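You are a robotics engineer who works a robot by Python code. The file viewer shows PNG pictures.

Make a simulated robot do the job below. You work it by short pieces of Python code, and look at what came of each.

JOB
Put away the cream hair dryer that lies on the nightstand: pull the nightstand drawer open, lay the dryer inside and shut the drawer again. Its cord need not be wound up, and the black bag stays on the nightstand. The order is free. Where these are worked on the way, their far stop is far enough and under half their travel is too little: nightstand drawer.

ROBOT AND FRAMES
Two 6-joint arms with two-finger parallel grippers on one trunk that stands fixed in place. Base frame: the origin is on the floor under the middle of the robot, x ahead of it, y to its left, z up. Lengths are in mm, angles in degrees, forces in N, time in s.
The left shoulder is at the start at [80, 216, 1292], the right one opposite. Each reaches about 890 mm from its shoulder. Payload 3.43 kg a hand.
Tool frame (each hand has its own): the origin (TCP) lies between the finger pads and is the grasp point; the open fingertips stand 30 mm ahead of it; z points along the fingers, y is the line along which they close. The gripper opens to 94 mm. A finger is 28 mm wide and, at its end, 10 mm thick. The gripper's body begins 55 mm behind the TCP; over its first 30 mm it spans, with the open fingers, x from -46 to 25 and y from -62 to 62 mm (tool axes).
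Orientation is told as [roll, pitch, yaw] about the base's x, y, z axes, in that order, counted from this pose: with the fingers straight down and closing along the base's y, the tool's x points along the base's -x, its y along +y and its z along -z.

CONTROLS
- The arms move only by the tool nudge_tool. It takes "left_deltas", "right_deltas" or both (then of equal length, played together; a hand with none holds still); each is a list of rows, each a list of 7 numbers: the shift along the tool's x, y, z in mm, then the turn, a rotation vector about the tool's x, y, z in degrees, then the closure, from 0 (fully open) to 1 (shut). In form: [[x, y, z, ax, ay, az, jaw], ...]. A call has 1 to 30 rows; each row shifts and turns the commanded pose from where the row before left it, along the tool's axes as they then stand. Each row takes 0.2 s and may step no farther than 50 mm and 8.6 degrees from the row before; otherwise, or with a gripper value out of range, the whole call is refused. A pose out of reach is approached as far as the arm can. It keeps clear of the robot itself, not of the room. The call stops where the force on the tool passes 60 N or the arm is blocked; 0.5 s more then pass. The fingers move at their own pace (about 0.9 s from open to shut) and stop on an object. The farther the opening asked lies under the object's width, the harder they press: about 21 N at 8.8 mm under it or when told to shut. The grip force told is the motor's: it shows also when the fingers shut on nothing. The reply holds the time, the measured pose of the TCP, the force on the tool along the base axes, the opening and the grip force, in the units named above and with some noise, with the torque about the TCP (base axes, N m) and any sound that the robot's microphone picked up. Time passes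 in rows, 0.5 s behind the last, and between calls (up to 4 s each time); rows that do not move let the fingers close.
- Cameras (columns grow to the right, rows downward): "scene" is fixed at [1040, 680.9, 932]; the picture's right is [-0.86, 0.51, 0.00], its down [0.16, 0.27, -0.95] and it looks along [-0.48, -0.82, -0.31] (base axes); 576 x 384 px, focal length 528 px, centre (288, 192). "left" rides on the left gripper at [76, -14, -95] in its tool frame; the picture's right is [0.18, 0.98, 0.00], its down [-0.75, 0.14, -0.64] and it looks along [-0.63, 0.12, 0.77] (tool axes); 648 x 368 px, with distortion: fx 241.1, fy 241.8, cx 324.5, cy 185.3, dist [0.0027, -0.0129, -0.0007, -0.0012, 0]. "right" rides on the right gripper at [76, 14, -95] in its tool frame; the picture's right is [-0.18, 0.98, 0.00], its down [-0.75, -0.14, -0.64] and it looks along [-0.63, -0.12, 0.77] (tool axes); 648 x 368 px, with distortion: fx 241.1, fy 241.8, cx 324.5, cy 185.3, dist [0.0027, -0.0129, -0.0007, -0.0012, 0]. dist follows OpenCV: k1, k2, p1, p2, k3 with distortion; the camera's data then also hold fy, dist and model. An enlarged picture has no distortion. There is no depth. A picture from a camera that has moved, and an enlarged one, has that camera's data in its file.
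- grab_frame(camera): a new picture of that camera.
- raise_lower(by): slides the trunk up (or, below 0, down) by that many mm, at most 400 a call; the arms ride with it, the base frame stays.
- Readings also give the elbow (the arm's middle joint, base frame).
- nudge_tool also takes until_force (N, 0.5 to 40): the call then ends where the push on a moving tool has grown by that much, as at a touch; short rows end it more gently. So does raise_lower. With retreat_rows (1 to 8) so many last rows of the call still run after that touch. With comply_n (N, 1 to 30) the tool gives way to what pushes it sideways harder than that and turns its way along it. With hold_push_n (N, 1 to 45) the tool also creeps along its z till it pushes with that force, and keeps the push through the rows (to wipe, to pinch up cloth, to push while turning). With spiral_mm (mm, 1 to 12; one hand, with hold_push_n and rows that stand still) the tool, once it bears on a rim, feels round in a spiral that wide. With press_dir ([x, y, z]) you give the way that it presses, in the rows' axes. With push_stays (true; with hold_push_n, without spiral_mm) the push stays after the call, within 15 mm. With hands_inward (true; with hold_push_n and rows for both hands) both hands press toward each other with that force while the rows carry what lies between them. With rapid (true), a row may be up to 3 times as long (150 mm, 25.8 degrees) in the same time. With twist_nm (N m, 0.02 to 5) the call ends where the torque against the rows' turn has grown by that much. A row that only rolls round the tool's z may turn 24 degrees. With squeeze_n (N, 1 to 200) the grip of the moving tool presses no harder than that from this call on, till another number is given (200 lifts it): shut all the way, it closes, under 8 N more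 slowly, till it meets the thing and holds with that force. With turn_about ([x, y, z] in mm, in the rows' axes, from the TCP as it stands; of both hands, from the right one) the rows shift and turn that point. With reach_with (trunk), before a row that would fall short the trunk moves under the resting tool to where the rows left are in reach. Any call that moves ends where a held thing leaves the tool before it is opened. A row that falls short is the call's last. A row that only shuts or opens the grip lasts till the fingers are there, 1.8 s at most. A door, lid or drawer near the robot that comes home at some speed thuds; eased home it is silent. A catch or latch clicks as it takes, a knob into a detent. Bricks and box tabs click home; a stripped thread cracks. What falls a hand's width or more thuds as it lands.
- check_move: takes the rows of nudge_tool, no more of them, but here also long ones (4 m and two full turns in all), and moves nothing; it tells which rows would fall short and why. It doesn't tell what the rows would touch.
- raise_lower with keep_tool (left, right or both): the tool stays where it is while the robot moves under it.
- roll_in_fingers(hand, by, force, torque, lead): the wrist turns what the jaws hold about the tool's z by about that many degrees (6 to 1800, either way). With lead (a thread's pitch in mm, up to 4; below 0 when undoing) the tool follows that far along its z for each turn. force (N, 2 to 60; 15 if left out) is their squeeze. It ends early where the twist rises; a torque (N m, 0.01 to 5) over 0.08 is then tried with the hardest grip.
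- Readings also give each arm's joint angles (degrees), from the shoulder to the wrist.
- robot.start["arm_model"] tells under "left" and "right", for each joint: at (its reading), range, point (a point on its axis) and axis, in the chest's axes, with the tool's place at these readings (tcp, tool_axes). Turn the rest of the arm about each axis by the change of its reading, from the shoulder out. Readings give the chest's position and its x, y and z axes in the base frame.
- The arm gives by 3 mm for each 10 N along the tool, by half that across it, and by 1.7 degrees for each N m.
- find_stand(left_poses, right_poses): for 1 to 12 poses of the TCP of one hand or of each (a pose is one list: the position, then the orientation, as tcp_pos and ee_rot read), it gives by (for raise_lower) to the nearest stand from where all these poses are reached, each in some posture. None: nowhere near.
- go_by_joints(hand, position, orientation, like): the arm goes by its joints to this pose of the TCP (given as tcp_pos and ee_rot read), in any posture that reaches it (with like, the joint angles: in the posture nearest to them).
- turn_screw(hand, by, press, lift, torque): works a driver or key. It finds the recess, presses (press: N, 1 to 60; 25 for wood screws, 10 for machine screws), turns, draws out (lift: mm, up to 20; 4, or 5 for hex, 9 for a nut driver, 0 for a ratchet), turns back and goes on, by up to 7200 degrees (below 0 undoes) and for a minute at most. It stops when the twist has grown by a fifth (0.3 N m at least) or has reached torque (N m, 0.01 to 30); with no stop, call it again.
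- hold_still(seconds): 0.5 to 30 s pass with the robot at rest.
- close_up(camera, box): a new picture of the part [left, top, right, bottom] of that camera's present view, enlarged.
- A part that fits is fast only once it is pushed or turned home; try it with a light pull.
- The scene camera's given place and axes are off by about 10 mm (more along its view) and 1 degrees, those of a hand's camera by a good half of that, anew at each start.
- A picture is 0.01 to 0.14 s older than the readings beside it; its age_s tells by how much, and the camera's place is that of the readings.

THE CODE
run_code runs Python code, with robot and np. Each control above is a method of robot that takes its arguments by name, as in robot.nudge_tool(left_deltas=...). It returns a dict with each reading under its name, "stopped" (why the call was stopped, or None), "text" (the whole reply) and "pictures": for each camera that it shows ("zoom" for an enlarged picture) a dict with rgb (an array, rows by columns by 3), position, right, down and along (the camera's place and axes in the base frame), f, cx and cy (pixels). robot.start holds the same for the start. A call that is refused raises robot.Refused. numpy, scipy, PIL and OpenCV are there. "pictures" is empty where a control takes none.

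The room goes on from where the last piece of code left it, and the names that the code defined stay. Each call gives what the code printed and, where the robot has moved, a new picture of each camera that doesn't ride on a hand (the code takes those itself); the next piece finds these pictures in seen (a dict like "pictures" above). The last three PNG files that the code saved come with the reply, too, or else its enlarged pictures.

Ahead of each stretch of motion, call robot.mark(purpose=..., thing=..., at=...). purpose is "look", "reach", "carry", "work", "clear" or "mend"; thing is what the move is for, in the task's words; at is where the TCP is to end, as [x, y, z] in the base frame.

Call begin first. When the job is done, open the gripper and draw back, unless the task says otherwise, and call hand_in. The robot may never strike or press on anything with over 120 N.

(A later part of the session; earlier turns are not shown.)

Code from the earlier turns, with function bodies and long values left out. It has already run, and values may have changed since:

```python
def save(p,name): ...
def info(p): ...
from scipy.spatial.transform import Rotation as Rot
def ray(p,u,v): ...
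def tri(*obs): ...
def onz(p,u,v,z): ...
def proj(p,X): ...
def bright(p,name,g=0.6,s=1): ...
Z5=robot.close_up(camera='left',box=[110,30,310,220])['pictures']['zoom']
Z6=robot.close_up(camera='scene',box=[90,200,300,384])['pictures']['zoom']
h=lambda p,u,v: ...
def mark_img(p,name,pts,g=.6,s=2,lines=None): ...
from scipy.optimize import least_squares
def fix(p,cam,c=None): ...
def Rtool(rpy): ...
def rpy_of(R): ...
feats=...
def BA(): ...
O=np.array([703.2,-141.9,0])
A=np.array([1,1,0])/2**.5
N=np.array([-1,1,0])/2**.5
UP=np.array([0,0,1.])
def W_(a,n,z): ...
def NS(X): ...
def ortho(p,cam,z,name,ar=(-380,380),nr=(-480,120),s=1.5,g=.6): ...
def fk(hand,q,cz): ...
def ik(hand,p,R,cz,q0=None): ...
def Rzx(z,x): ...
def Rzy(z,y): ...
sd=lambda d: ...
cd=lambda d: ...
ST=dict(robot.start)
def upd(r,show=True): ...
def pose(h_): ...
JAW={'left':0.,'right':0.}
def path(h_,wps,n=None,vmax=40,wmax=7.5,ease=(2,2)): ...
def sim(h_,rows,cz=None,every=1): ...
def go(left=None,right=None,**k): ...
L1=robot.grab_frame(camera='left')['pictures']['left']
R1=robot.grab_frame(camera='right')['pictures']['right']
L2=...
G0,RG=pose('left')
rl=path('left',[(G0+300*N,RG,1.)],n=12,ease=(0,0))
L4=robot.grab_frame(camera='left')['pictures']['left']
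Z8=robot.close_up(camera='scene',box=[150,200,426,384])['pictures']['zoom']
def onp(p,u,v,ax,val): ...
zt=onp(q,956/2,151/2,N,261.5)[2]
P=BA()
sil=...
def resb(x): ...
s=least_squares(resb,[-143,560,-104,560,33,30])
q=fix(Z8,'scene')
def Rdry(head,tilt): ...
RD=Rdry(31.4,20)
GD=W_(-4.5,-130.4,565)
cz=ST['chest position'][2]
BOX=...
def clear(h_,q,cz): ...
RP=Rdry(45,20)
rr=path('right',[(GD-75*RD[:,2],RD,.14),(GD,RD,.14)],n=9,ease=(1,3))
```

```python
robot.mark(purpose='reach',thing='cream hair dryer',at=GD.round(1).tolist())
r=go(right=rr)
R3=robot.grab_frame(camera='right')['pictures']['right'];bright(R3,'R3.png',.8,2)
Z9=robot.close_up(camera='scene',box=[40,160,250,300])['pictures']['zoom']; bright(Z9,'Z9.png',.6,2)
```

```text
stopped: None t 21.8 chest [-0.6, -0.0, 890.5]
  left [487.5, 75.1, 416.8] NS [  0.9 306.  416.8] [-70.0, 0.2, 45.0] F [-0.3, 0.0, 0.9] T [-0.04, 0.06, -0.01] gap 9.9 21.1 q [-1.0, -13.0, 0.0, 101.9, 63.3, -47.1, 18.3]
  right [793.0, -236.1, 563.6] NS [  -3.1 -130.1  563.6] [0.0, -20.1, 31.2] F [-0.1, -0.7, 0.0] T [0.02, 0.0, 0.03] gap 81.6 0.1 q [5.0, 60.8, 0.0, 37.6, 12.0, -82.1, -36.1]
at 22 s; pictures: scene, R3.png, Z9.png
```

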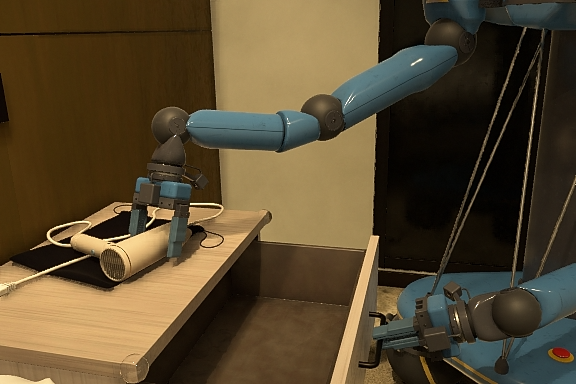

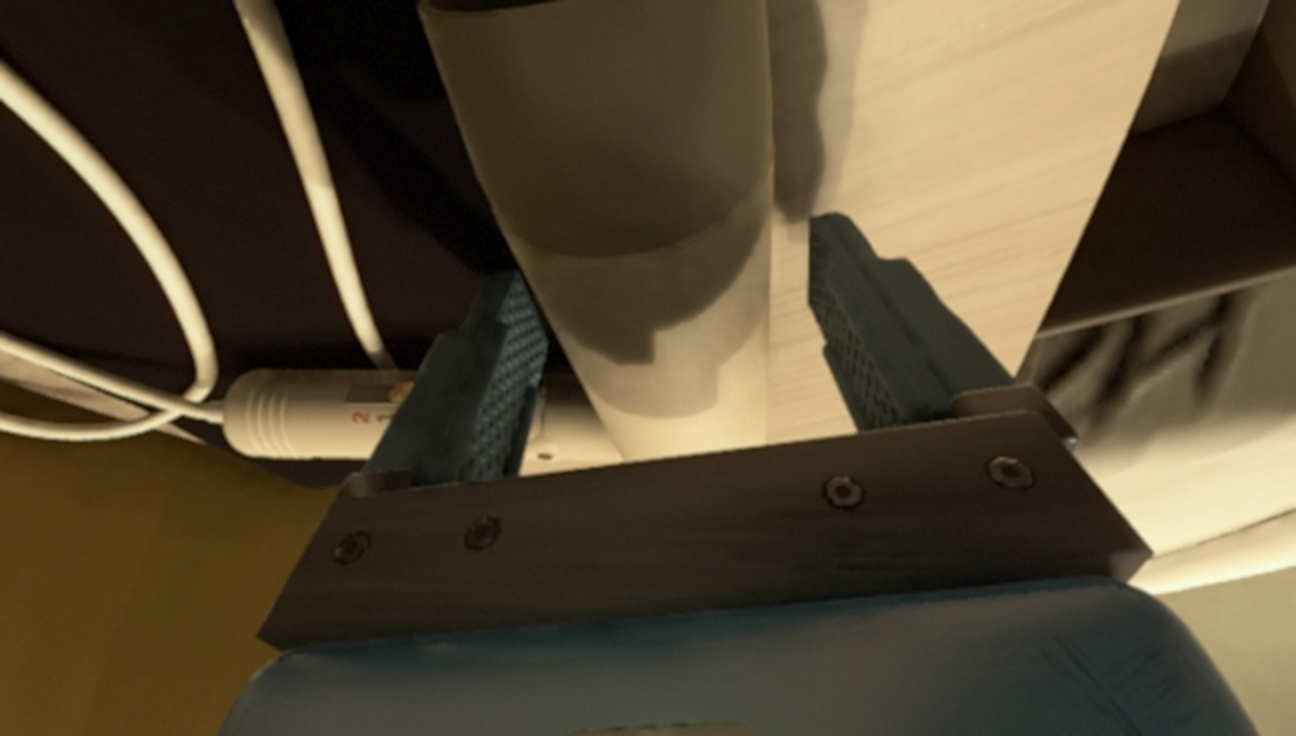

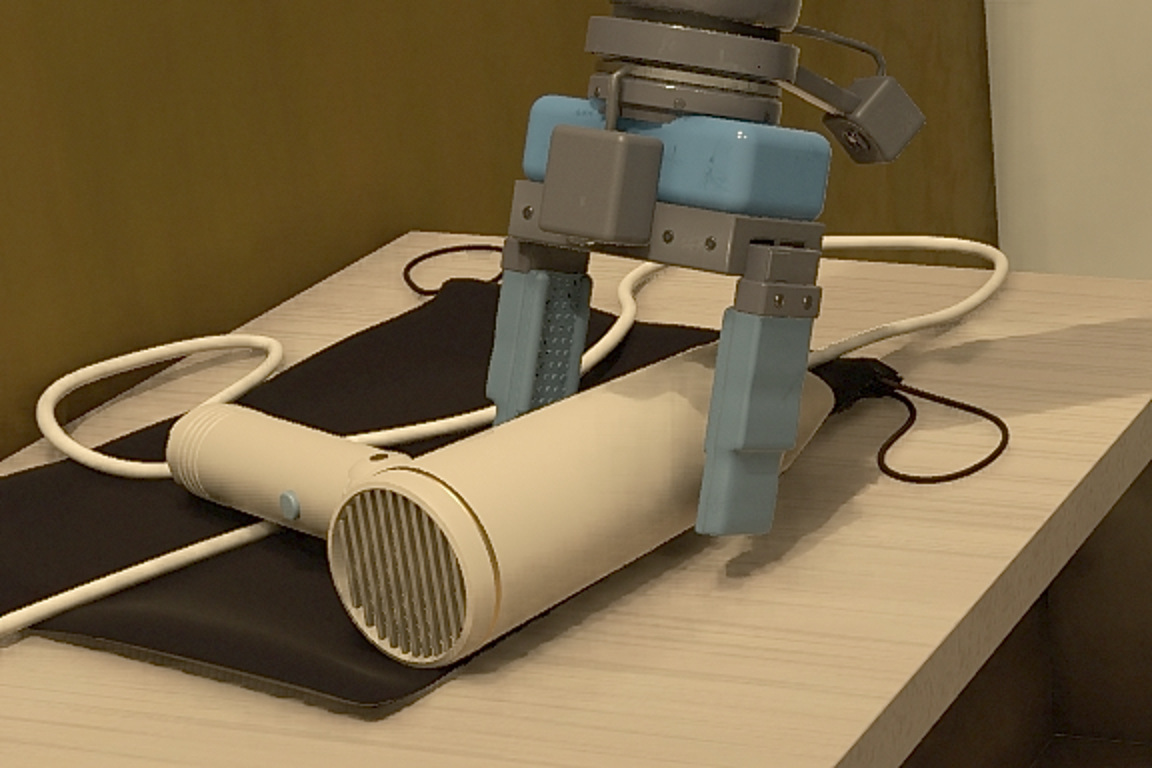

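```python
sil=sil[:3]+[('right',R3,[(523,275),(570,365),(618,455),(770,220),(769,330),(766,435)])]
s=least_squares(resb,[-143,560,-104,560,33,30]);print(s.x.round(1),np.round(s.fun,1))
p,R=pose('right')
for X in(W_(100,s.x[0],s.x[1]),W_(-48,s.x[2],s.x[3])):print(R.T@(X-p))
print(proj(fix(R3,'right'),[p+R@[12.5,41,30],p+R@[-12.5,41,30],p+R@[12.5,-41,30],p+R@[-12.5,-41,30]])*2)
q=fix(R3,'right')
print('near-side inner floor corner',[onp(q,1222/2,110/2,N,n_) for n_ in(229,)], 'side floor edge',onp(q,1135/2,132/2,UP,328))
```

```text
[-156.4  554.2 -120.2  549.3   29.8   26.4] [-0.5 -0.1 -1.3  0.6  0.7  0.9 -0.2  0.  -0.1  0.3 -2.6 -1.1 -0.1 -0.2
 -0.2  1.6  0.4  0.3  0.3  0.8  1.4 -0.2 -0.  -0.5]
[-96.68641961  -0.91475249  45.40289156]
[48.05804045 -1.10283001 -2.38922249]
[[808.40607367 221.85797926]
 [806.47929238 299.93881012]
 [520.36729662 272.79731612]
 [547.87407335 340.99348113]]
near-side inner floor corner [array([262.1, 229. , 321.1])] side floor edge [247.8 162.6 328. ]
at 22 s; pictures: none, as the robot has not moved
```

```python
r=go(right=[[0,0,0,0,0,0,1.]])
if 48<r['right_finger_gap']<62:
    robot.mark(purpose='carry',thing='cream hair dryer',at=W_(90,135,368).round(1).tolist())
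    p,R=pose('right')
    r=go(right=path('right',[(p+35*UP,R,1.),(p+85*UP+15*N,R,1.)],n=6,ease=(2,1)))
R4=robot.grab_frame(camera='right')['pictures']['right'];bright(R4,'R4.png',.8,2)
Z9=robot.close_up(camera='scene',box=[0,130,255,300])['pictures']['zoom']; bright(Z9,'Z9.png',.6,2)
```

```text
stopped: None t 23.7 chest [-0.5, -0.1, 890.5]
  left [487.5, 75.1, 416.8] NS [  0.9 306.  416.8] [-70.0, 0.2, 45.0] F [0.5, 0.0, 2.0] T [-0.04, 0.01, -0.09] gap 9.8 20.9 q [-0.9, -13.0, 0.0, 102.0, 63.3, -47.1, 18.3]
  right [793.3, -236.3, 563.8] NS [  -3.  -130.5  563.8] [0.1, -20.1, 31.1] F [0.0, -0.4, -0.5] T [0.0, 0.03, -0.03] gap 57.3 21.0 q [5.0, 61.0, 0.0, 37.2, 11.9, -82.0, -36.1]
stopped: None t 25.4 chest [-0.2, -0.2, 890.5]
  left [487.5, 75.1, 416.8] NS [  0.9 306.  416.8] [-69.9, 0.2, 44.9] F [-0.4, -0.2, 2.4] T [-0.01, -0.02, 0.09] gap 9.9 21.1 q [-0.9, -13.0, 0.0, 102.0, 63.3, -47.1, 18.3]
  right [779.5, -225.1, 649.7] NS [  -4.9 -112.8  649.7] [0.3, -19.8, 31.0] F [-0.6, -0.3, -4.2] T [0.04, 0.22, 0.01] gap 57.3 20.7 q [4.1, 61.5, 0.0, 51.9, 11.7, -97.0, -32.1]
at 25 s; pictures: scene, R4.png, Z9.png
```

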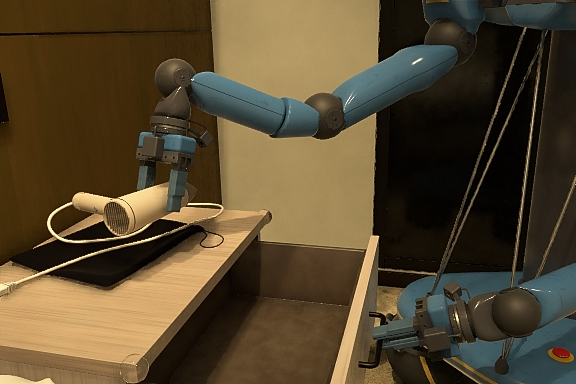

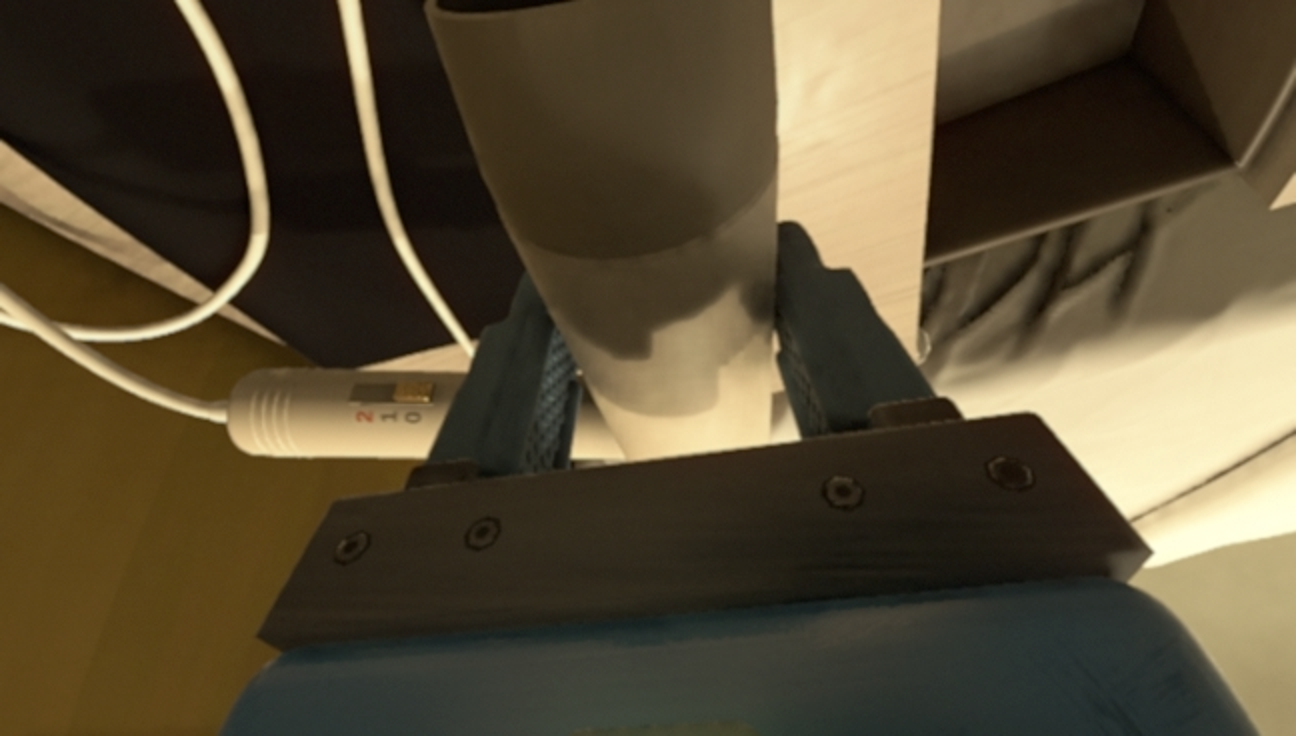

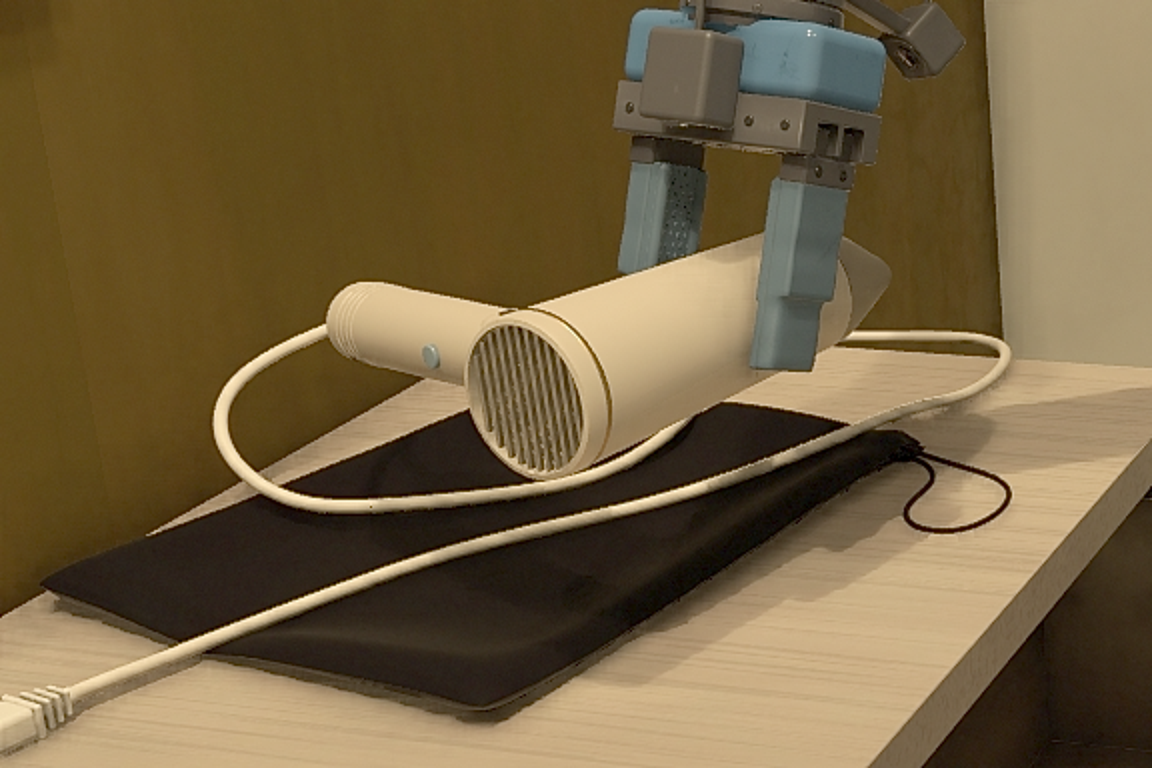

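```python
rr=path('right',[(W_(45,60,650),Rdry(39,20),1.),(W_(85,175,615),RP,1.),(W_(90,192,540),RP,1.)],vmax=28,ease=(2,2));sim('right',rr,every=2)
c=robot.check_move(right_deltas=rr)['text'];print(c)
if c.startswith('every row'):
    r=go(right=rr)
    R5=robot.grab_frame(camera='right')['pictures']['right'];bright(R5,'R5.png',.7,2)
    Z9=robot.close_up(camera='scene',box=[0,140,366,384])['pictures']['zoom']; bright(Z9,'Z9.png',.6,2)
```

```text
0 [  -2.5 -103.7  649.7] 9 0.4 [  3.5  60.4   0.   54.2  11.5 -98.2 -31.6] 0.0
2 [  9.5 -59.  649.9] 28 1.2 [   0.    55.7    0.    64.1   11.3 -102.9  -29.3] 0.0
4 [ 24.6  -6.2 650. ] 27 1.2 [  -4.4   51.6    0.    72.5   10.8 -106.8  -26.8] 0.0
6 [ 40.4  45.6 650. ] 27 1.2 [  -9.2   48.8    0.    78.5   10.2 -109.4  -24.3] 0.0
8 [ 58.9 101.  645.8] 31 1.3 [ -14.6   46.5    0.    82.4    9.3 -110.5  -21.6] 0.0
10 [ 78.5 155.8 628.8] 29 1.3 [ -20.3   44.     0.    83.8    8.2 -109.2  -19.2] 0.0
12 [ 87.2 182.2 600.4] 19 0.2 [ -23.    41.4    0.    83.1    7.7 -105.7  -18.7] 0.0
14 [ 89.9 191.7 551.3] 22 0.0 [-24.   37.9   0.   80.2   7.1 -99.2 -18.7] 0.0
15 [ 90. 192. 540.] 11 0.0 [-24.   37.2   0.   79.3   7.1 -97.6 -18.9] 0.0
every row is in reach
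stopped: None t 29.1 chest [-0.8, -0.0, 890.5]
  left [487.6, 75.0, 416.8] NS [  0.9 305.8 416.8] [-69.9, 0.2, 44.9] F [0.6, -0.7, 2.4] T [0.0, -0.02, 0.13] gap 9.9 21.1 q [-1.0, -13.0, 0.0, 101.9, 63.3, -47.1, 18.3]
  right [632.5, 55.6, 542.2] NS [ 89.7 189.6 542.2] [-1.8, -20.7, 45.7] F [0.0, -1.8, 0.7] T [-0.57, -0.5, -0.22] gap 57.4 20.5 q [-24.3, 36.5, 0.0, 80.3, 5.8, -96.8, -19.3]
at 29 s; pictures: scene, R5.png, Z9.png
```

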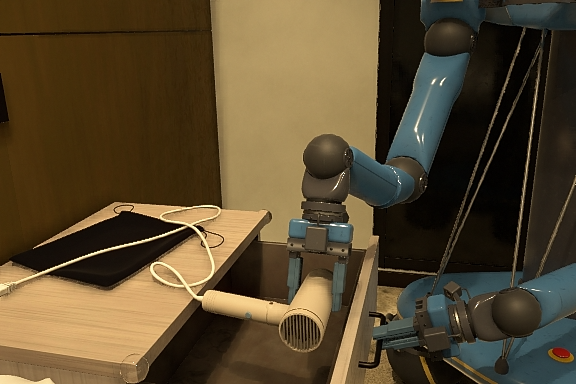

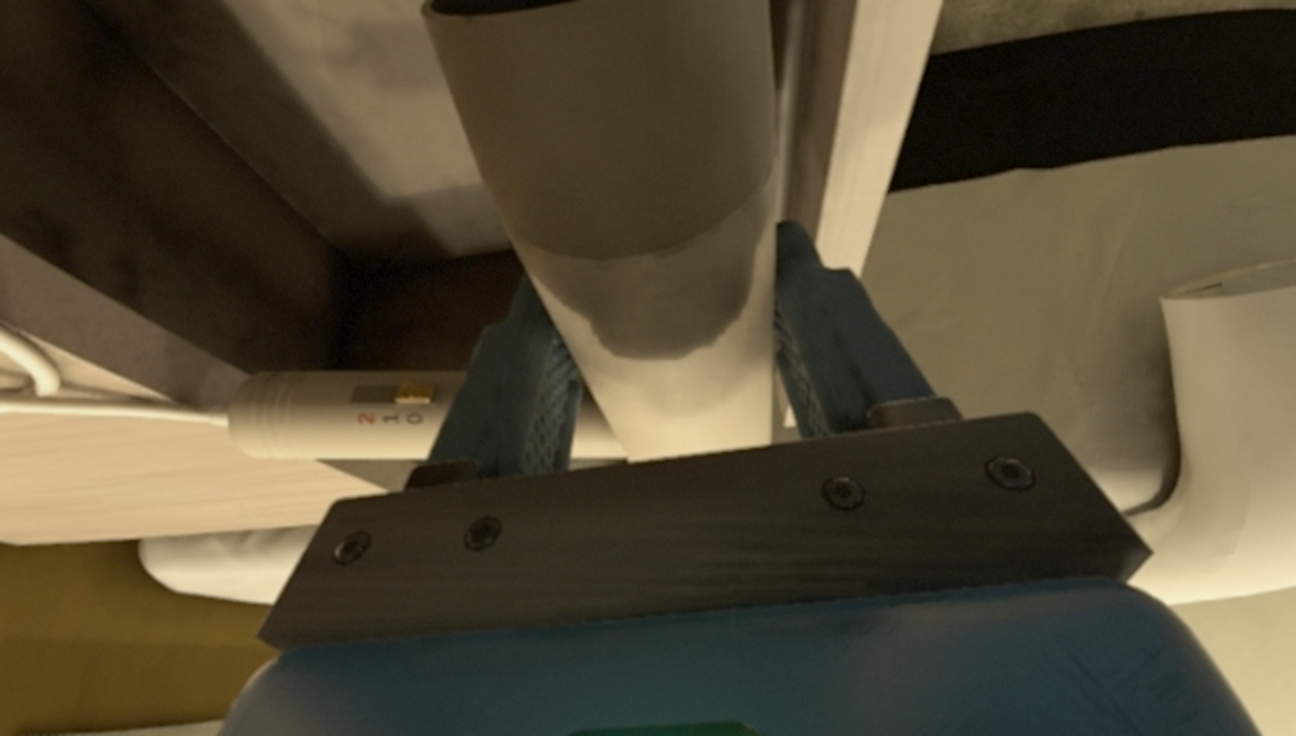

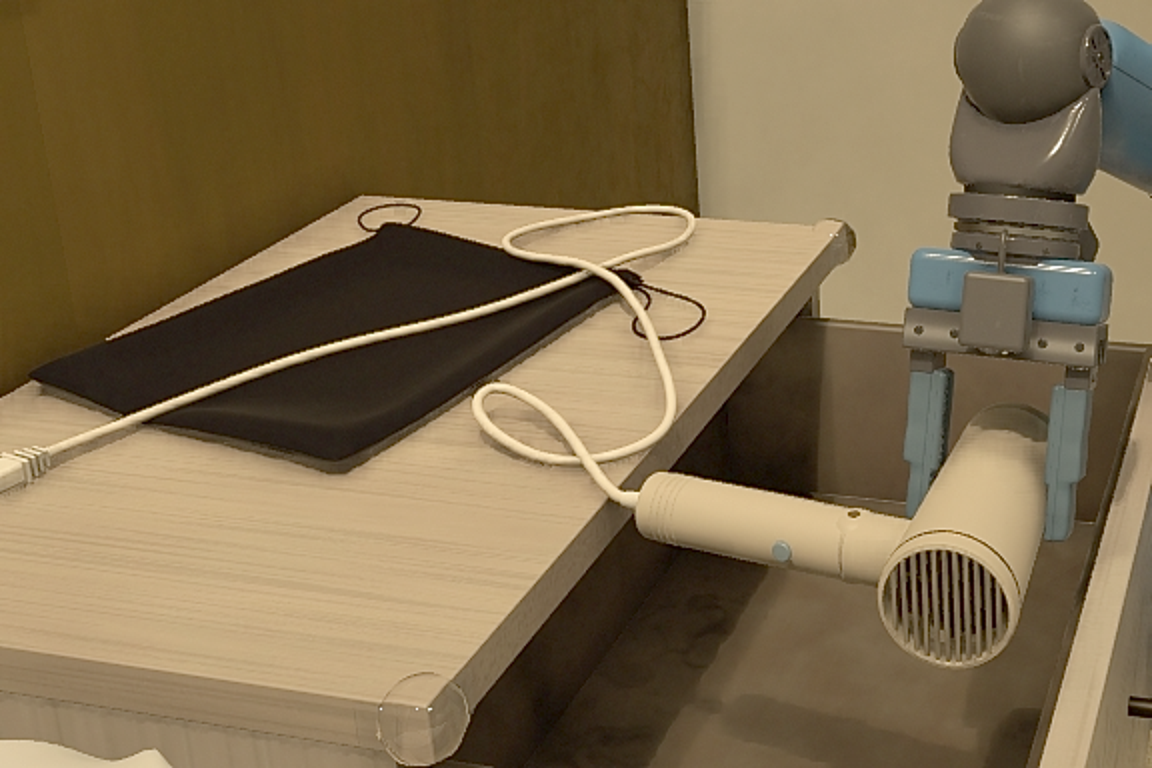

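```python
def roll(R,d):return Rot.from_rotvec(A*np.radians(d)).as_matrix()@R
print(roll(RP,20)@[0,-1,0])
sg=1 if (roll(RP,20)@[0,-1,0])[2]<0 else -1
rr=path('right',[(W_(90,207,542),roll(RP,0),1.),(W_(90,207,541),roll(RP,12*sg),1.),(W_(90,190,530),roll(RP,20*sg),1.),(W_(90,172,500),roll(RP,20*sg),1.)],vmax=14,wmax=4,ease=(1,1));sim('right',rr,every=2)
r=go(right=rr)
R5=robot.grab_frame(camera='right')['pictures']['right'];bright(R5,'R5.png',.7,2)
Z9=robot.close_up(camera='scene',box=[0,140,366,384])['pictures']['zoom']; bright(Z9,'Z9.png',.6,2)
```

```text
[ 0.66446302 -0.66446302 -0.34202014]
0 [ 89.8 198.8 542.1] 9 0.7 [-25.   36.5   0.   80.9   6.  -97.7 -18.4] 0.0
2 [ 90.  207.  541.8] 0 3.9 [-23.9  37.3   0.   79.2  11.4 -99.1 -16.7] 0.0
4 [ 90.  206.9 540.9] 1 3.9 [-21.4  38.6   0.   75.9  19.2 -99.8 -15.6] 0.0
6 [ 90.  189.4 529.5] 12 3.6 [-17.7  40.9   0.   68.3  26.6 -98.2 -17.3] 0.0
8 [ 90.  175.2 507.3] 14 0.0 [-16.4  41.4   0.   63.3  26.6 -94.7 -20.4] 0.0
9 [ 90. 172. 500.] 8 0.0 [-16.1  41.5   0.   61.7  26.6 -93.6 -21.3] 0.0
stopped: None t 31.6 chest [-0.5, -0.0, 890.5]
  left [487.6, 75.1, 416.8] NS [  1.  305.9 416.8] [-70.0, 0.1, 45.0] F [0.4, -0.5, 2.6] T [-0.01, -0.04, 0.08] gap 9.9 20.9 q [-1.0, -13.0, 0.0, 102.0, 63.3, -47.1, 18.3]
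  right [642.7, 45.4, 496.3] NS [ 89.7 175.2 496.3] [22.5, -18.1, 37.3] F [0.2, 0.5, -3.6] T [-0.04, 0.13, -0.02] gap 57.3 20.7 q [-16.1, 41.6, 0.0, 60.8, 27.4, -93.5, -21.0]
at 32 s; pictures: scene, R5.png, Z9.png
```

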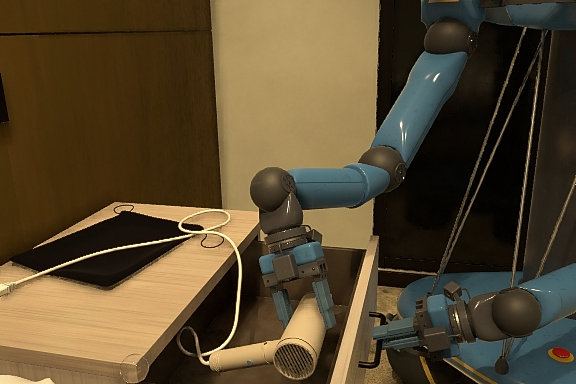

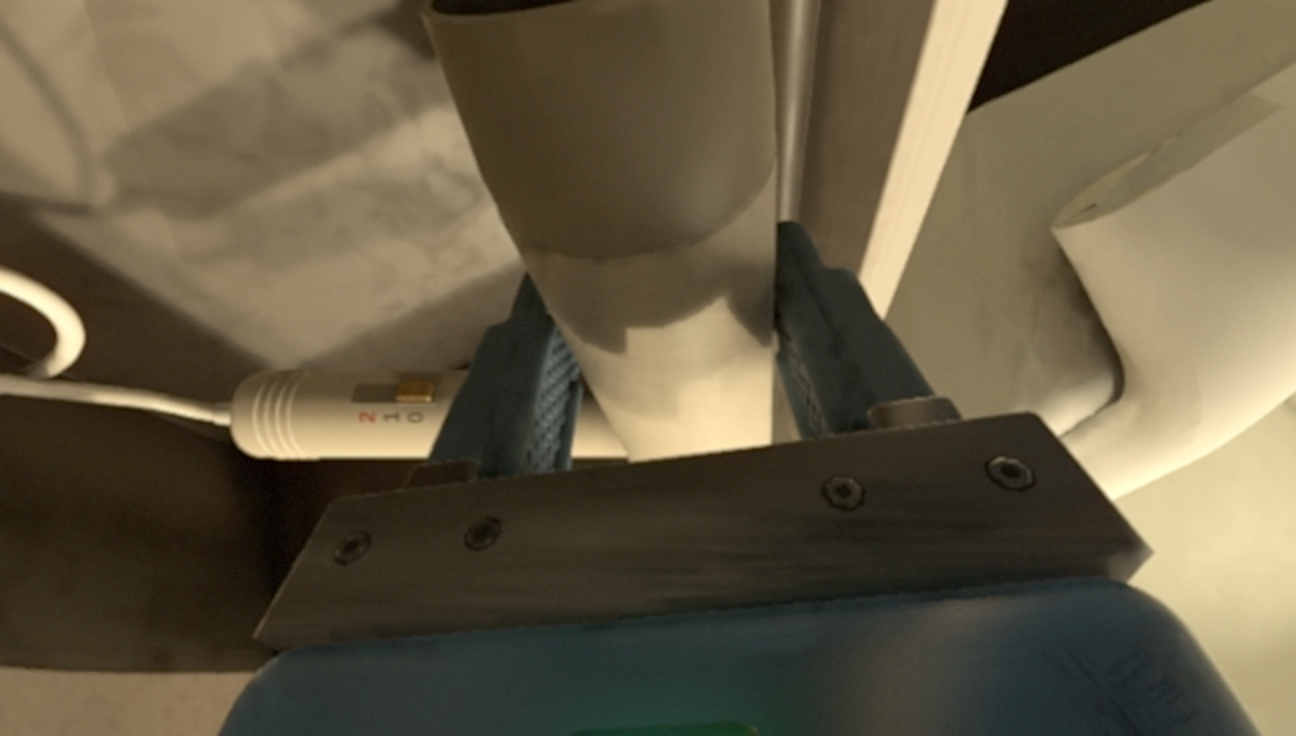

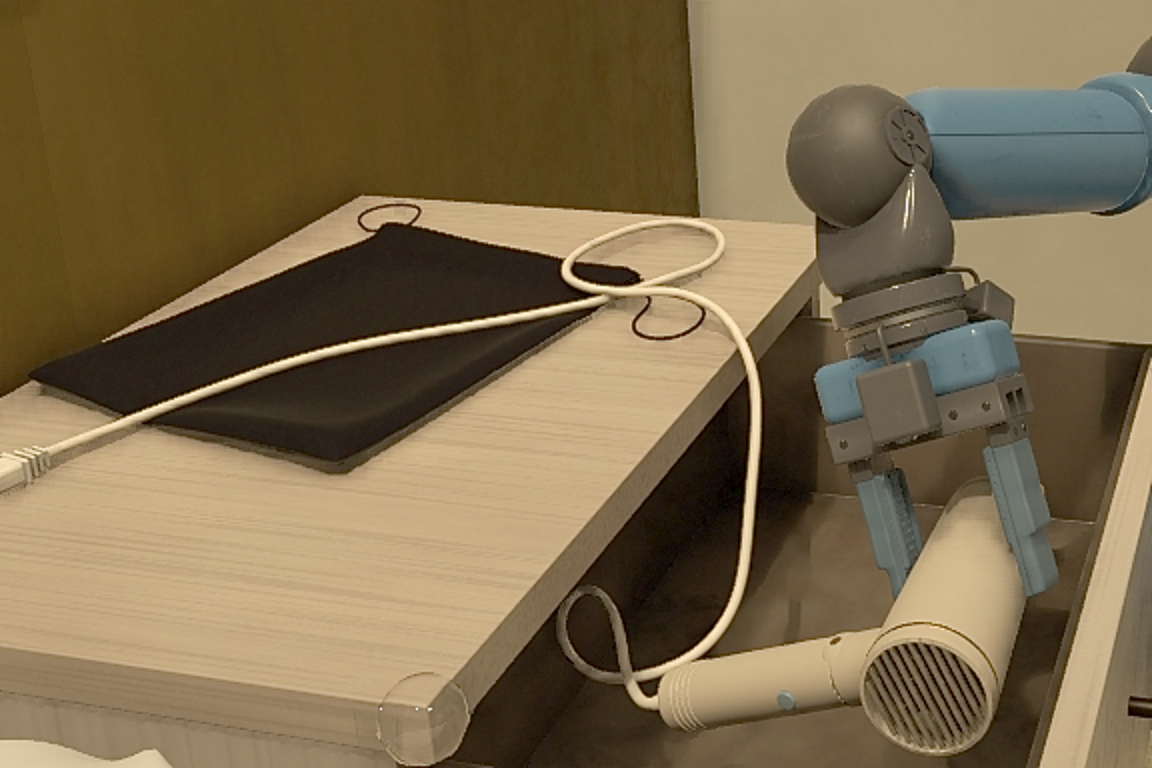

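```python
rr=path('right',[(W_(90,153,450),roll(RP,12*sg),1.),(W_(90,148,385),RP,1.)],vmax=20,wmax=4,ease=(1,2))
r=go(right=rr)
if not r['stopped'] and r['right_contact_force'][2]<-1.5:
    r=go(right=path('right',[(W_(90,148,352),RP,1.)],n=8,ease=(0,0)),until_force=4)
R6=robot.grab_frame(camera='right')['pictures']['right'];bright(R6,'R6.png',.6,2)
Z9=robot.close_up(camera='scene',box=[0,140,366,384])['pictures']['zoom']; bright(Z9,'Z9.png',.6,2)
```

```text
stopped: None t 34.3 chest [-0.6, -0.0, 890.5]
  left [487.6, 75.1, 416.8] NS [  1.  305.9 416.8] [-70.0, 0.1, 45.0] F [0.8, 0.9, 1.9] T [-0.14, 0.01, -0.17] gap 9.9 20.9 q [-1.0, -13.0, 0.0, 102.0, 63.3, -47.1, 18.3]
  right [659.6, 24.5, 384.8] NS [ 86.8 148.5 384.8] [0.7, -20.1, 45.0] F [-0.7, 1.3, -2.2] T [-0.45, -0.56, 0.06] gap 57.4 20.3 q [-19.6, 37.4, 0.0, 50.7, 9.6, -70.3, -27.3]
stopped: stopped in row 1 (right hand): the force on the tool changed by as much as was asked; the commanded pose now lies on the row's line, as far along as the tool got t 35.0 chest [-0.4, -0.0, 890.5]
  left [487.6, 75.0, 416.8] NS [  0.9 305.8 416.8] [-70.0, 0.1, 45.0] F [-0.4, -0.3, 1.9] T [-0.03, 0.01, -0.07] gap 9.9 21.0 q [-1.0, -13.0, 0.0, 102.0, 63.3, -47.1, 18.3]
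  right [659.7, 24.1, 384.5] NS [ 86.6 148.1 384.5] [0.1, -20.0, 45.2] F [-1.0, -0.3, -3.5] T [0.02, 0.23, -0.03] gap 56.8 20.1 q [-19.8, 37.3, 0.0, 50.9, 9.0, -70.2, -27.0]
at 36 s; pictures: scene, R6.png, Z9.png
```

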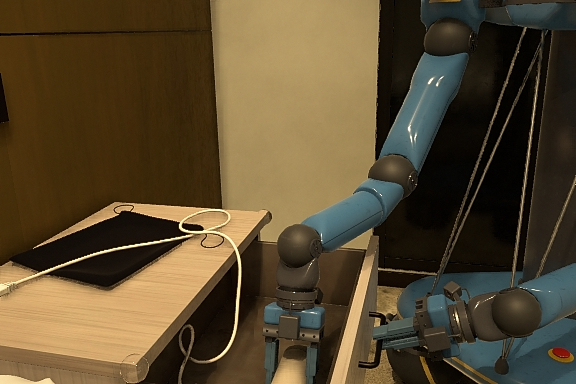

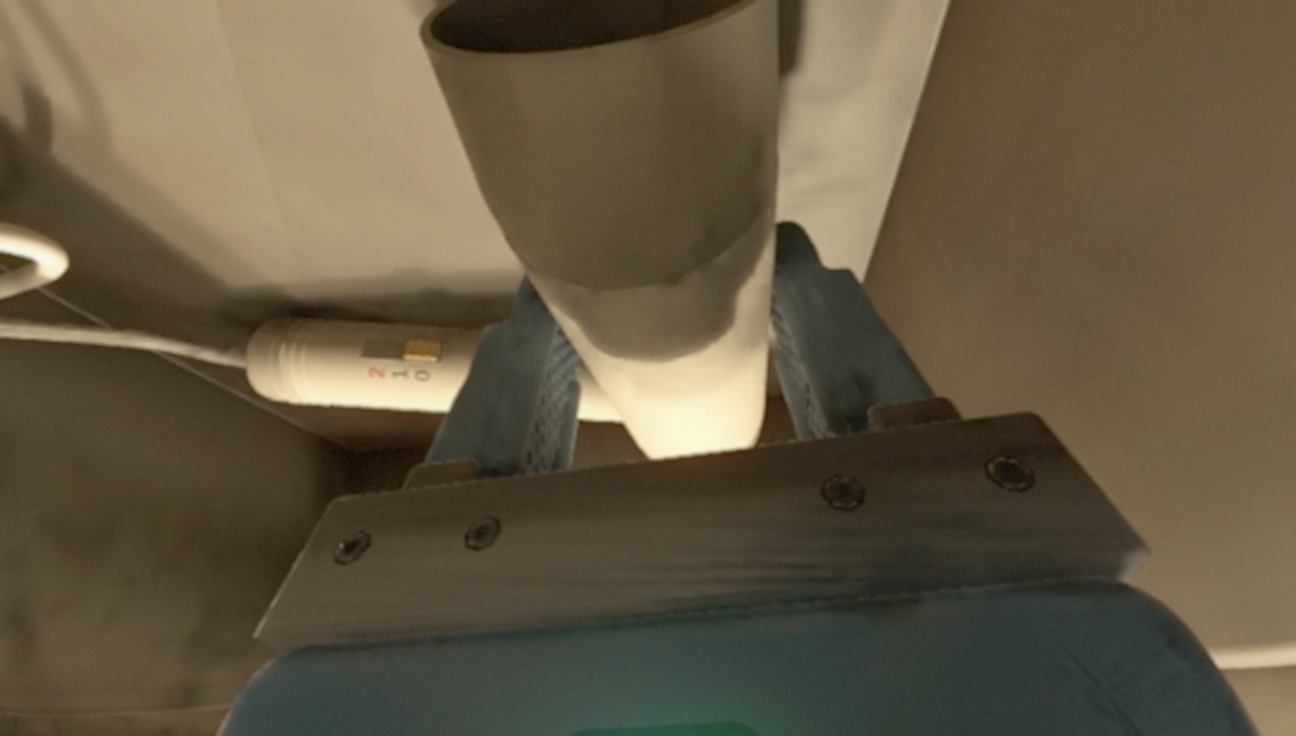

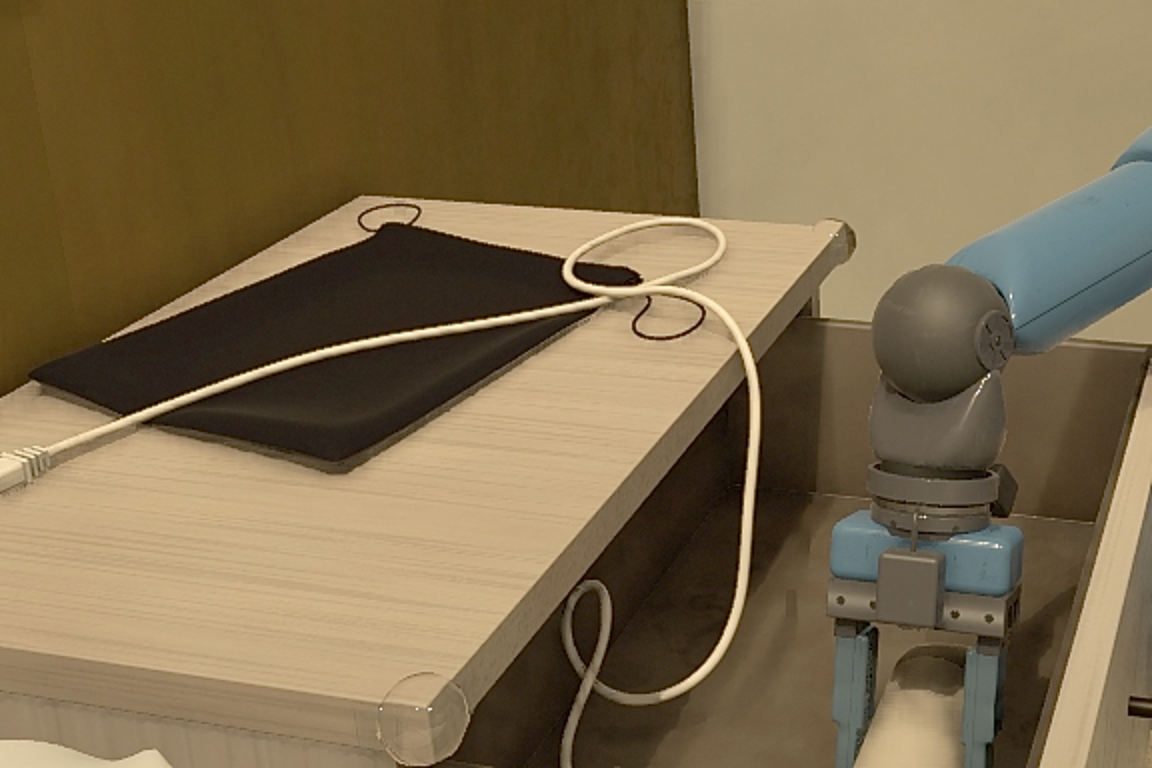

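```python
q=fix(R6,'right')
print('front floor edge',[onp(q,u/2,v/2,N,228) for u,v in[(946,5),(868,280)]])
print('back floor edge',[onp(q,u/2,v/2,N,-80) for u,v in[(45,290),(305,428)]])
X,e=tri((fix(R3,'right'),611,55),(fix(R4,'right'),566,27.5));print(NS(X),e)
# dryer points in tool frame from R3
p3=np.array([793.0,-236.1,563.6]);R3t=Rtool([0,-20.1,31.2])
Xs,e=tri((fix(R3,'right'),361/2,417/2),(fix(R1,'right'),453/2,177/2),(fix(Z5,'left'),178/2,578/2));print('2 mark',NS(Xs),e)
Xe,e=tri((fix(R3,'right'),224/2,412/2),(fix(R1,'right'),372/2,184/2));print('end',NS(Xe),e)
sil_=[(435,75),(485,200),(575,335),(640,450),(773,270),(766,410)]
p,R=pose('right')
def resd(x):
    Rd=Rot.from_rotvec(np.radians(x[3:])).as_matrix();T=lambda X:p+R@(Rd@(R3t.T@(X-p3))+x[:3])
    r=[]
    for X,u,v in[(Xs,377,372),(Xe,248,360),(W_(-41,-121.9,576),650,288)]:
        o,d=ray(q,u/2,v/2);w=T(X)-o;r+=list(w-d*(d@w))
    p1=T(W_(100,-156.4,554.2));p2=T(W_(-48,-120.2,549.3));ax=p2-p1;Ln=np.linalg.norm(ax);ax/=Ln
    for u,v in sil_[2:]:
        o,d=ray(q,u/2,v/2);m=np.cross(d,ax);m/=np.linalg.norm(m);t=np.linalg.lstsq(np.stack([ax,-d],1),o-p1,rcond=None)[0][0]/Ln
        r.append(abs((o-p1)@m)-(29.8-3.4*t))
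    resd.out=[NS(p1),NS(p2),NS(T(Xe))]
    return r+list(x[:3]/5)
s=least_squares(resd,np.zeros(6)+.1);print(s.x.round(1),np.round(s.fun,1),resd.out)
print(proj(fix(R3,'right'),W_(-41,-121.9,576))*2)
```

```text
front floor edge [array([ 59. , 228. , 314.4]), array([159.9, 228. , 320. ])]
back floor edge [array([ 83. , -80. , 322.4]), array([210.4, -80. , 323.7])]
[269.6 237.4 313.8] [1.2, 1.2]
2 mark [   3.5 -247.8  550.9] [0.7, 0.9, 0.7]
end [ -13.2 -297.3  545.3] [2.4, 2.4]
[-0.6  0.2  5.4 -4.   5.5  2.2] [-0.2 -0.3 -0.5  0.3  0.2  0.5  0.6 -0.7  0.1  0.4 -0.2 -1.   0.2 -0.1
  0.   1.1] [array([194. , 147.8, 359.8]), array([ 41.9, 148.6, 369.8]), array([115.5, -14.5, 345.3])]
[[639.74621561 290.55853111]]
at 36 s; pictures: none, as the robot has not moved
```

```python
p,R=pose('right')
r=go(right=path('right',[(p-21*UP,R,1.)],n=5,ease=(0,0)),until_force=9)
R7=robot.grab_frame(camera='right')['pictures']['right'];bright(R7,'R7.png',.6,2)
```

```text
stopped: stopped in row 5 (right hand): the force on the tool changed by as much as was asked; the commanded pose now lies on the row's line, as far along as the tool got t 37.2 chest [-0.6, 0.1, 890.4]
  left [487.6, 75.0, 416.8] NS [  0.9 305.8 416.8] [-70.0, 0.1, 45.0] F [-0.1, -0.9, 0.3] T [-0.05, 0.06, 0.03] gap 9.9 20.9 q [-1.0, -13.0, 0.0, 102.0, 63.3, -47.0, 18.3]
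  right [661.7, 27.2, 372.0] NS [ 90.2 148.9 372. ] [-1.2, -20.3, 45.9] F [-1.3, 0.3, -0.3] T [-0.34, -0.26, -0.12] gap 57.2 20.8 q [-20.1, 37.4, 0.0, 47.9, 8.3, -66.5, -27.6]
at 37 s; pictures: scene, R7.png
```

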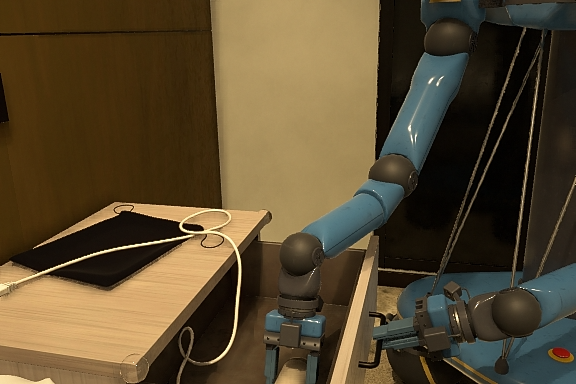

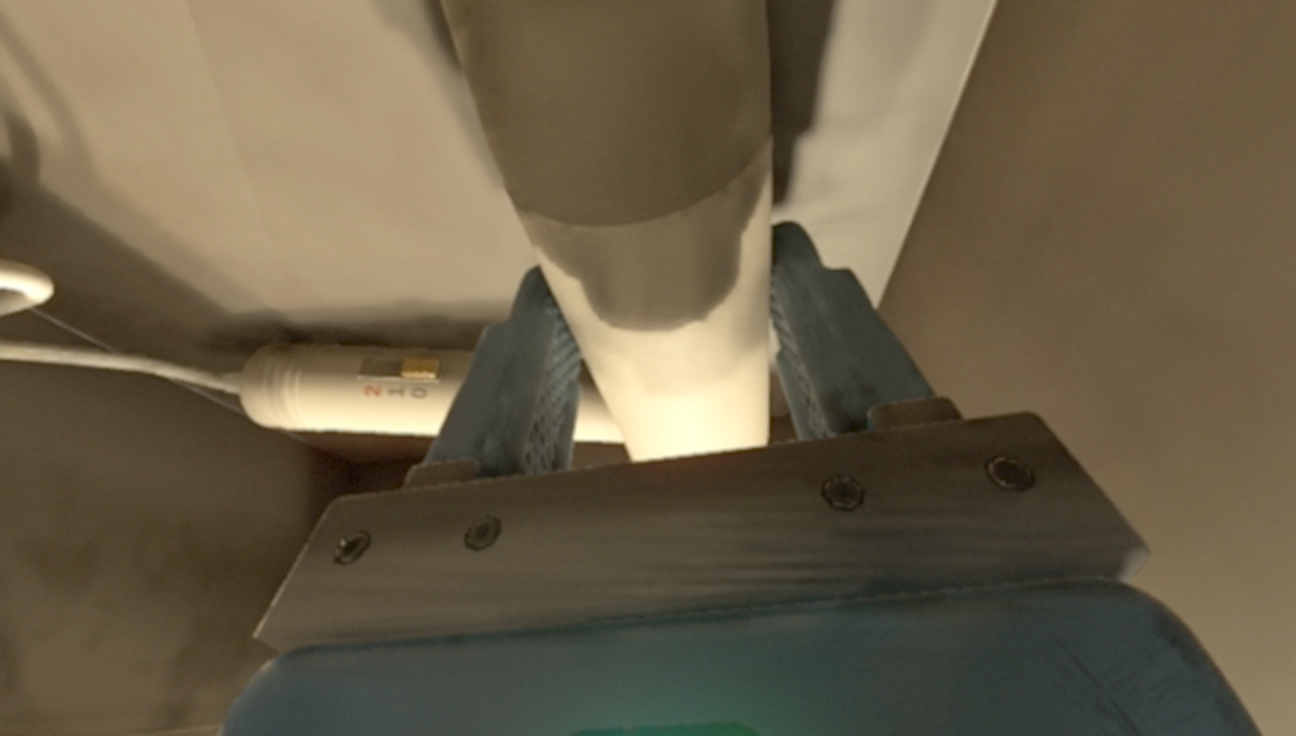

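```python
Z10=robot.close_up(camera='scene',box=[0,170,285,360])['pictures']['zoom']
ortho(Z10,'scene',529,'o1.png')
Z11=robot.close_up(camera='scene',box=[140,195,260,275])['pictures']['zoom']; bright(Z11,'Z11.png',.7,2)
```

```text
at 37 s; pictures: o1.png, Z11.png
```

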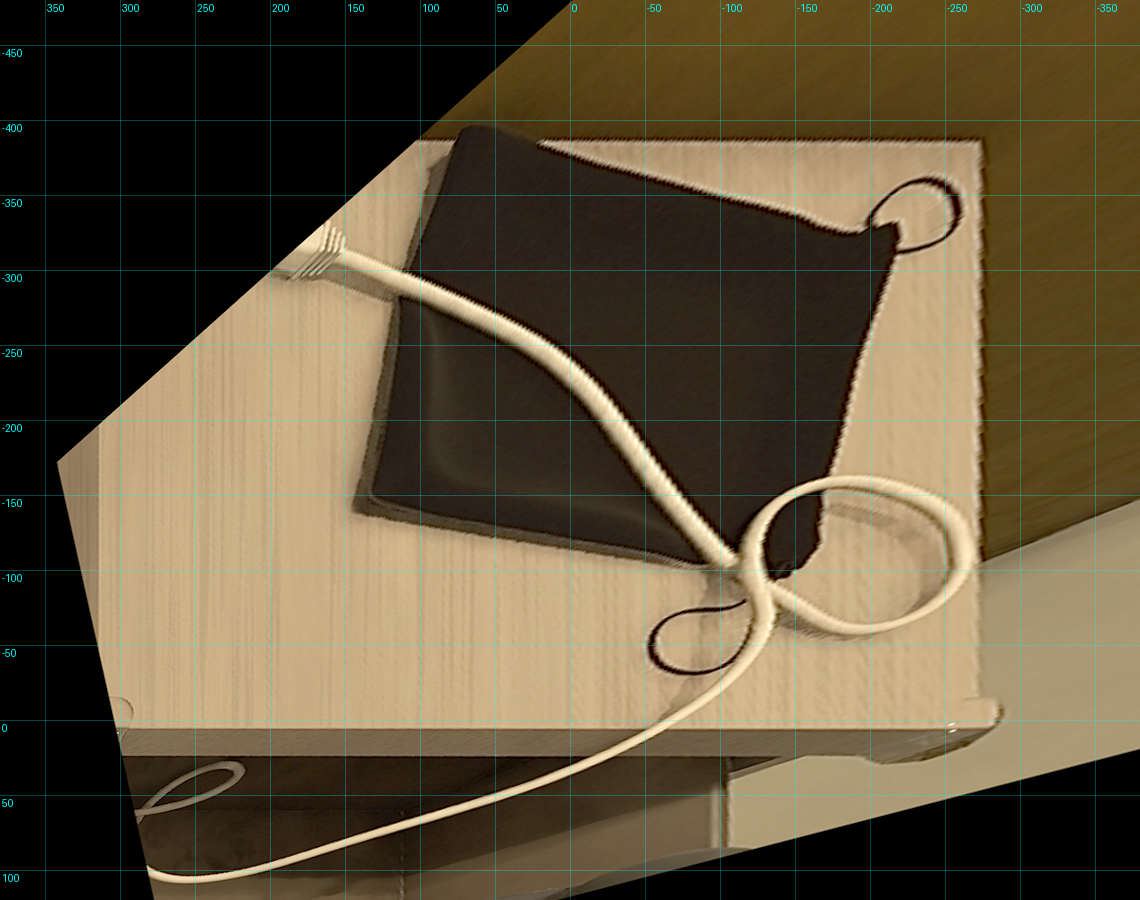

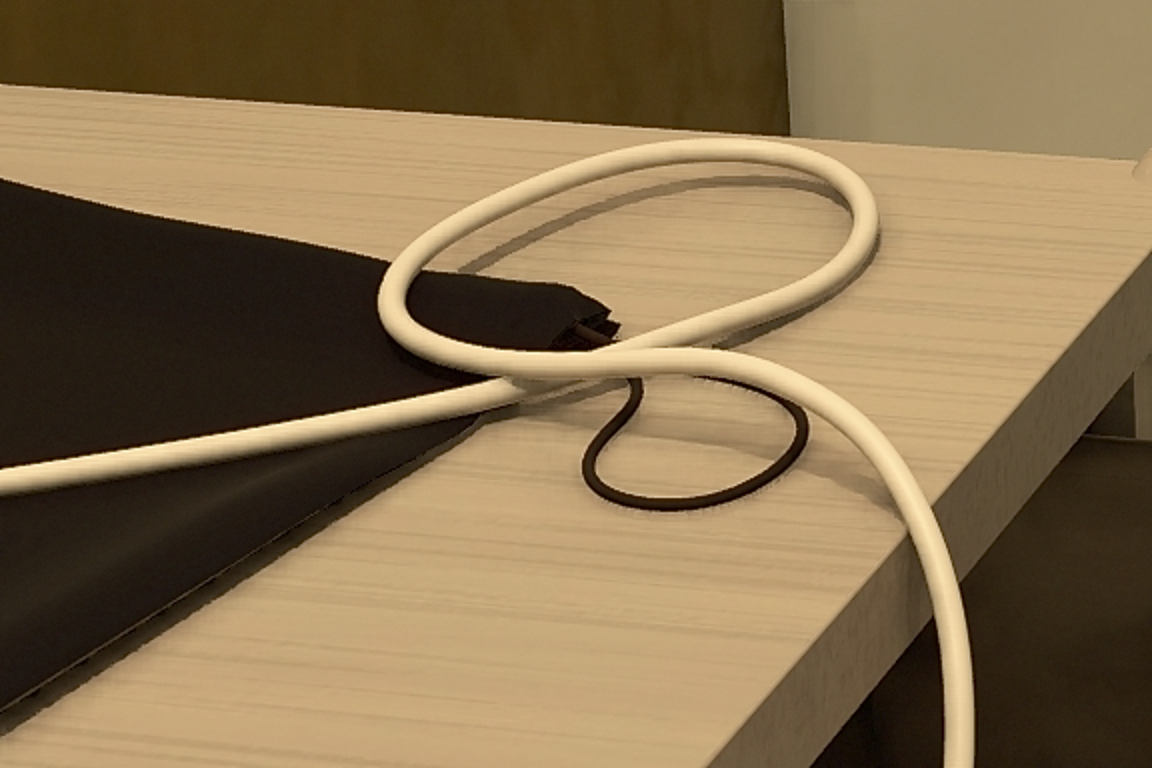

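```python
p,R=pose('right')
RC=Rdry(-6,8);CG=W_(-60,-155,534);GC=CG-28*RC[:,2]
print(ik('right',GC,RC,cz))
robot.mark(purpose='clear',thing='cream hair dryer',at=(p-70*R[:,2]).round(1).tolist())
JAW['right']=.17
rr=[[0,0,0,0,0,0,.17]]+path('right',[(p+80*UP-8*A,R,.17)],n=4,ease=(2,0))
r=go(right=rr)
R8=robot.grab_frame(camera='right')['pictures']['right'];bright(R8,'R8.png',.6,2)
robot.mark(purpose='reach',thing='cord of the hair dryer',at=GC.round(1).tolist())
rr=path('right',[(W_(50,115,590),Rdry(33,17),.35),(W_(-15,-20,628),Rdry(12,12),.6),(GC-55*RC[:,2],RC,.66)],vmax=38,ease=(1,2));sim('right',rr,every=2)
c=robot.check_move(right_deltas=rr)['text'];print(c)
if c.startswith('every row') and not r['stopped']:
    r=go(right=rr)
    R9=robot.grab_frame(camera='right')['pictures']['right'];bright(R9,'R9.png',.6,2)
    Z12=robot.close_up(camera='scene',box=[90,180,255,290])['pictures']['zoom']; bright(Z12,'Z12.png',.5,2)
```

```text
(array([  6.5,  64.5,   0. ,  31.6,   0.1, -88.1,  -0.5]), 0.0)
stopped: None t 39.3 chest [-0.7, -0.0, 890.5]
  left [487.6, 75.1, 416.8] NS [  1.  305.9 416.8] [-70.0, 0.1, 45.0] F [0.2, -0.2, 1.7] T [-0.02, -0.03, 0.08] gap 9.9 21.0 q [-1.0, -13.0, 0.0, 101.9, 63.3, -47.1, 18.3]
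  right [658.5, 18.1, 451.6] NS [ 81.5 144.7 451.6] [0.1, -19.9, 45.4] F [-0.2, 0.7, -0.4] T [-0.01, 0.0, -0.02] gap 78.2 0.0 q [-19.1, 35.9, 0.0, 65.2, 8.8, -83.1, -25.9]
0 [ 80.5 144.3 475.8] 24 1.7 [-19.3  36.3   0.   69.    8.1 -87.5 -23.6] 0.0
2 [ 65.3 130.2 558.1] 40 3.3 [ -18.2   39.3    0.    79.2    6.  -101.4  -17. ] 0.0
4 [ 40.9 102.5 599.9] 26 4.7 [ -15.5   41.7    0.    83.2    4.2 -109.2  -12.1] 0.0
6 [  8.1  33.3 622.4] 43 5.3 [  -8.8   46.2    0.    79.5    2.9 -112.2   -9. ] 0.0
8 [-24.2 -40.8 627.9] 38 5.2 [  -2.    51.4    0.    70.3    1.5 -110.5   -6.2] 0.0
10 [ -53.3 -110.5  623.2] 38 5.1 [   3.8   58.2    0.    55.7    0.6 -104.7   -2.6] 0.0
12 [ -67.3 -146.   616.2] 13 1.7 [  6.5  63.4   0.   43.7   0.1 -99.   -0.5] 0.0
every row is in reach
stopped: None t 42.4 chest [-0.7, -0.0, 890.5]
  left [487.5, 75.1, 416.8] NS [  0.9 306.  416.8] [-70.0, 0.1, 45.0] F [0.3, -0.4, 1.4] T [0.0, 0.05, 0.13] gap 9.9 21.0 q [-1.0, -13.0, 0.0, 101.9, 63.3, -47.0, 18.2]
  right [758.9, -292.7, 615.4] NS [ -67.2 -146.   615.4] [0.3, -8.0, -6.0] F [0.9, 0.6, 0.5] T [0.04, 0.0, 0.05] gap 30.7 0.0 q [6.6, 63.0, 0.0, 44.2, 0.2, -99.2, -0.6]
at 42 s; pictures: scene, R8.png, R9.png, Z12.png
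```

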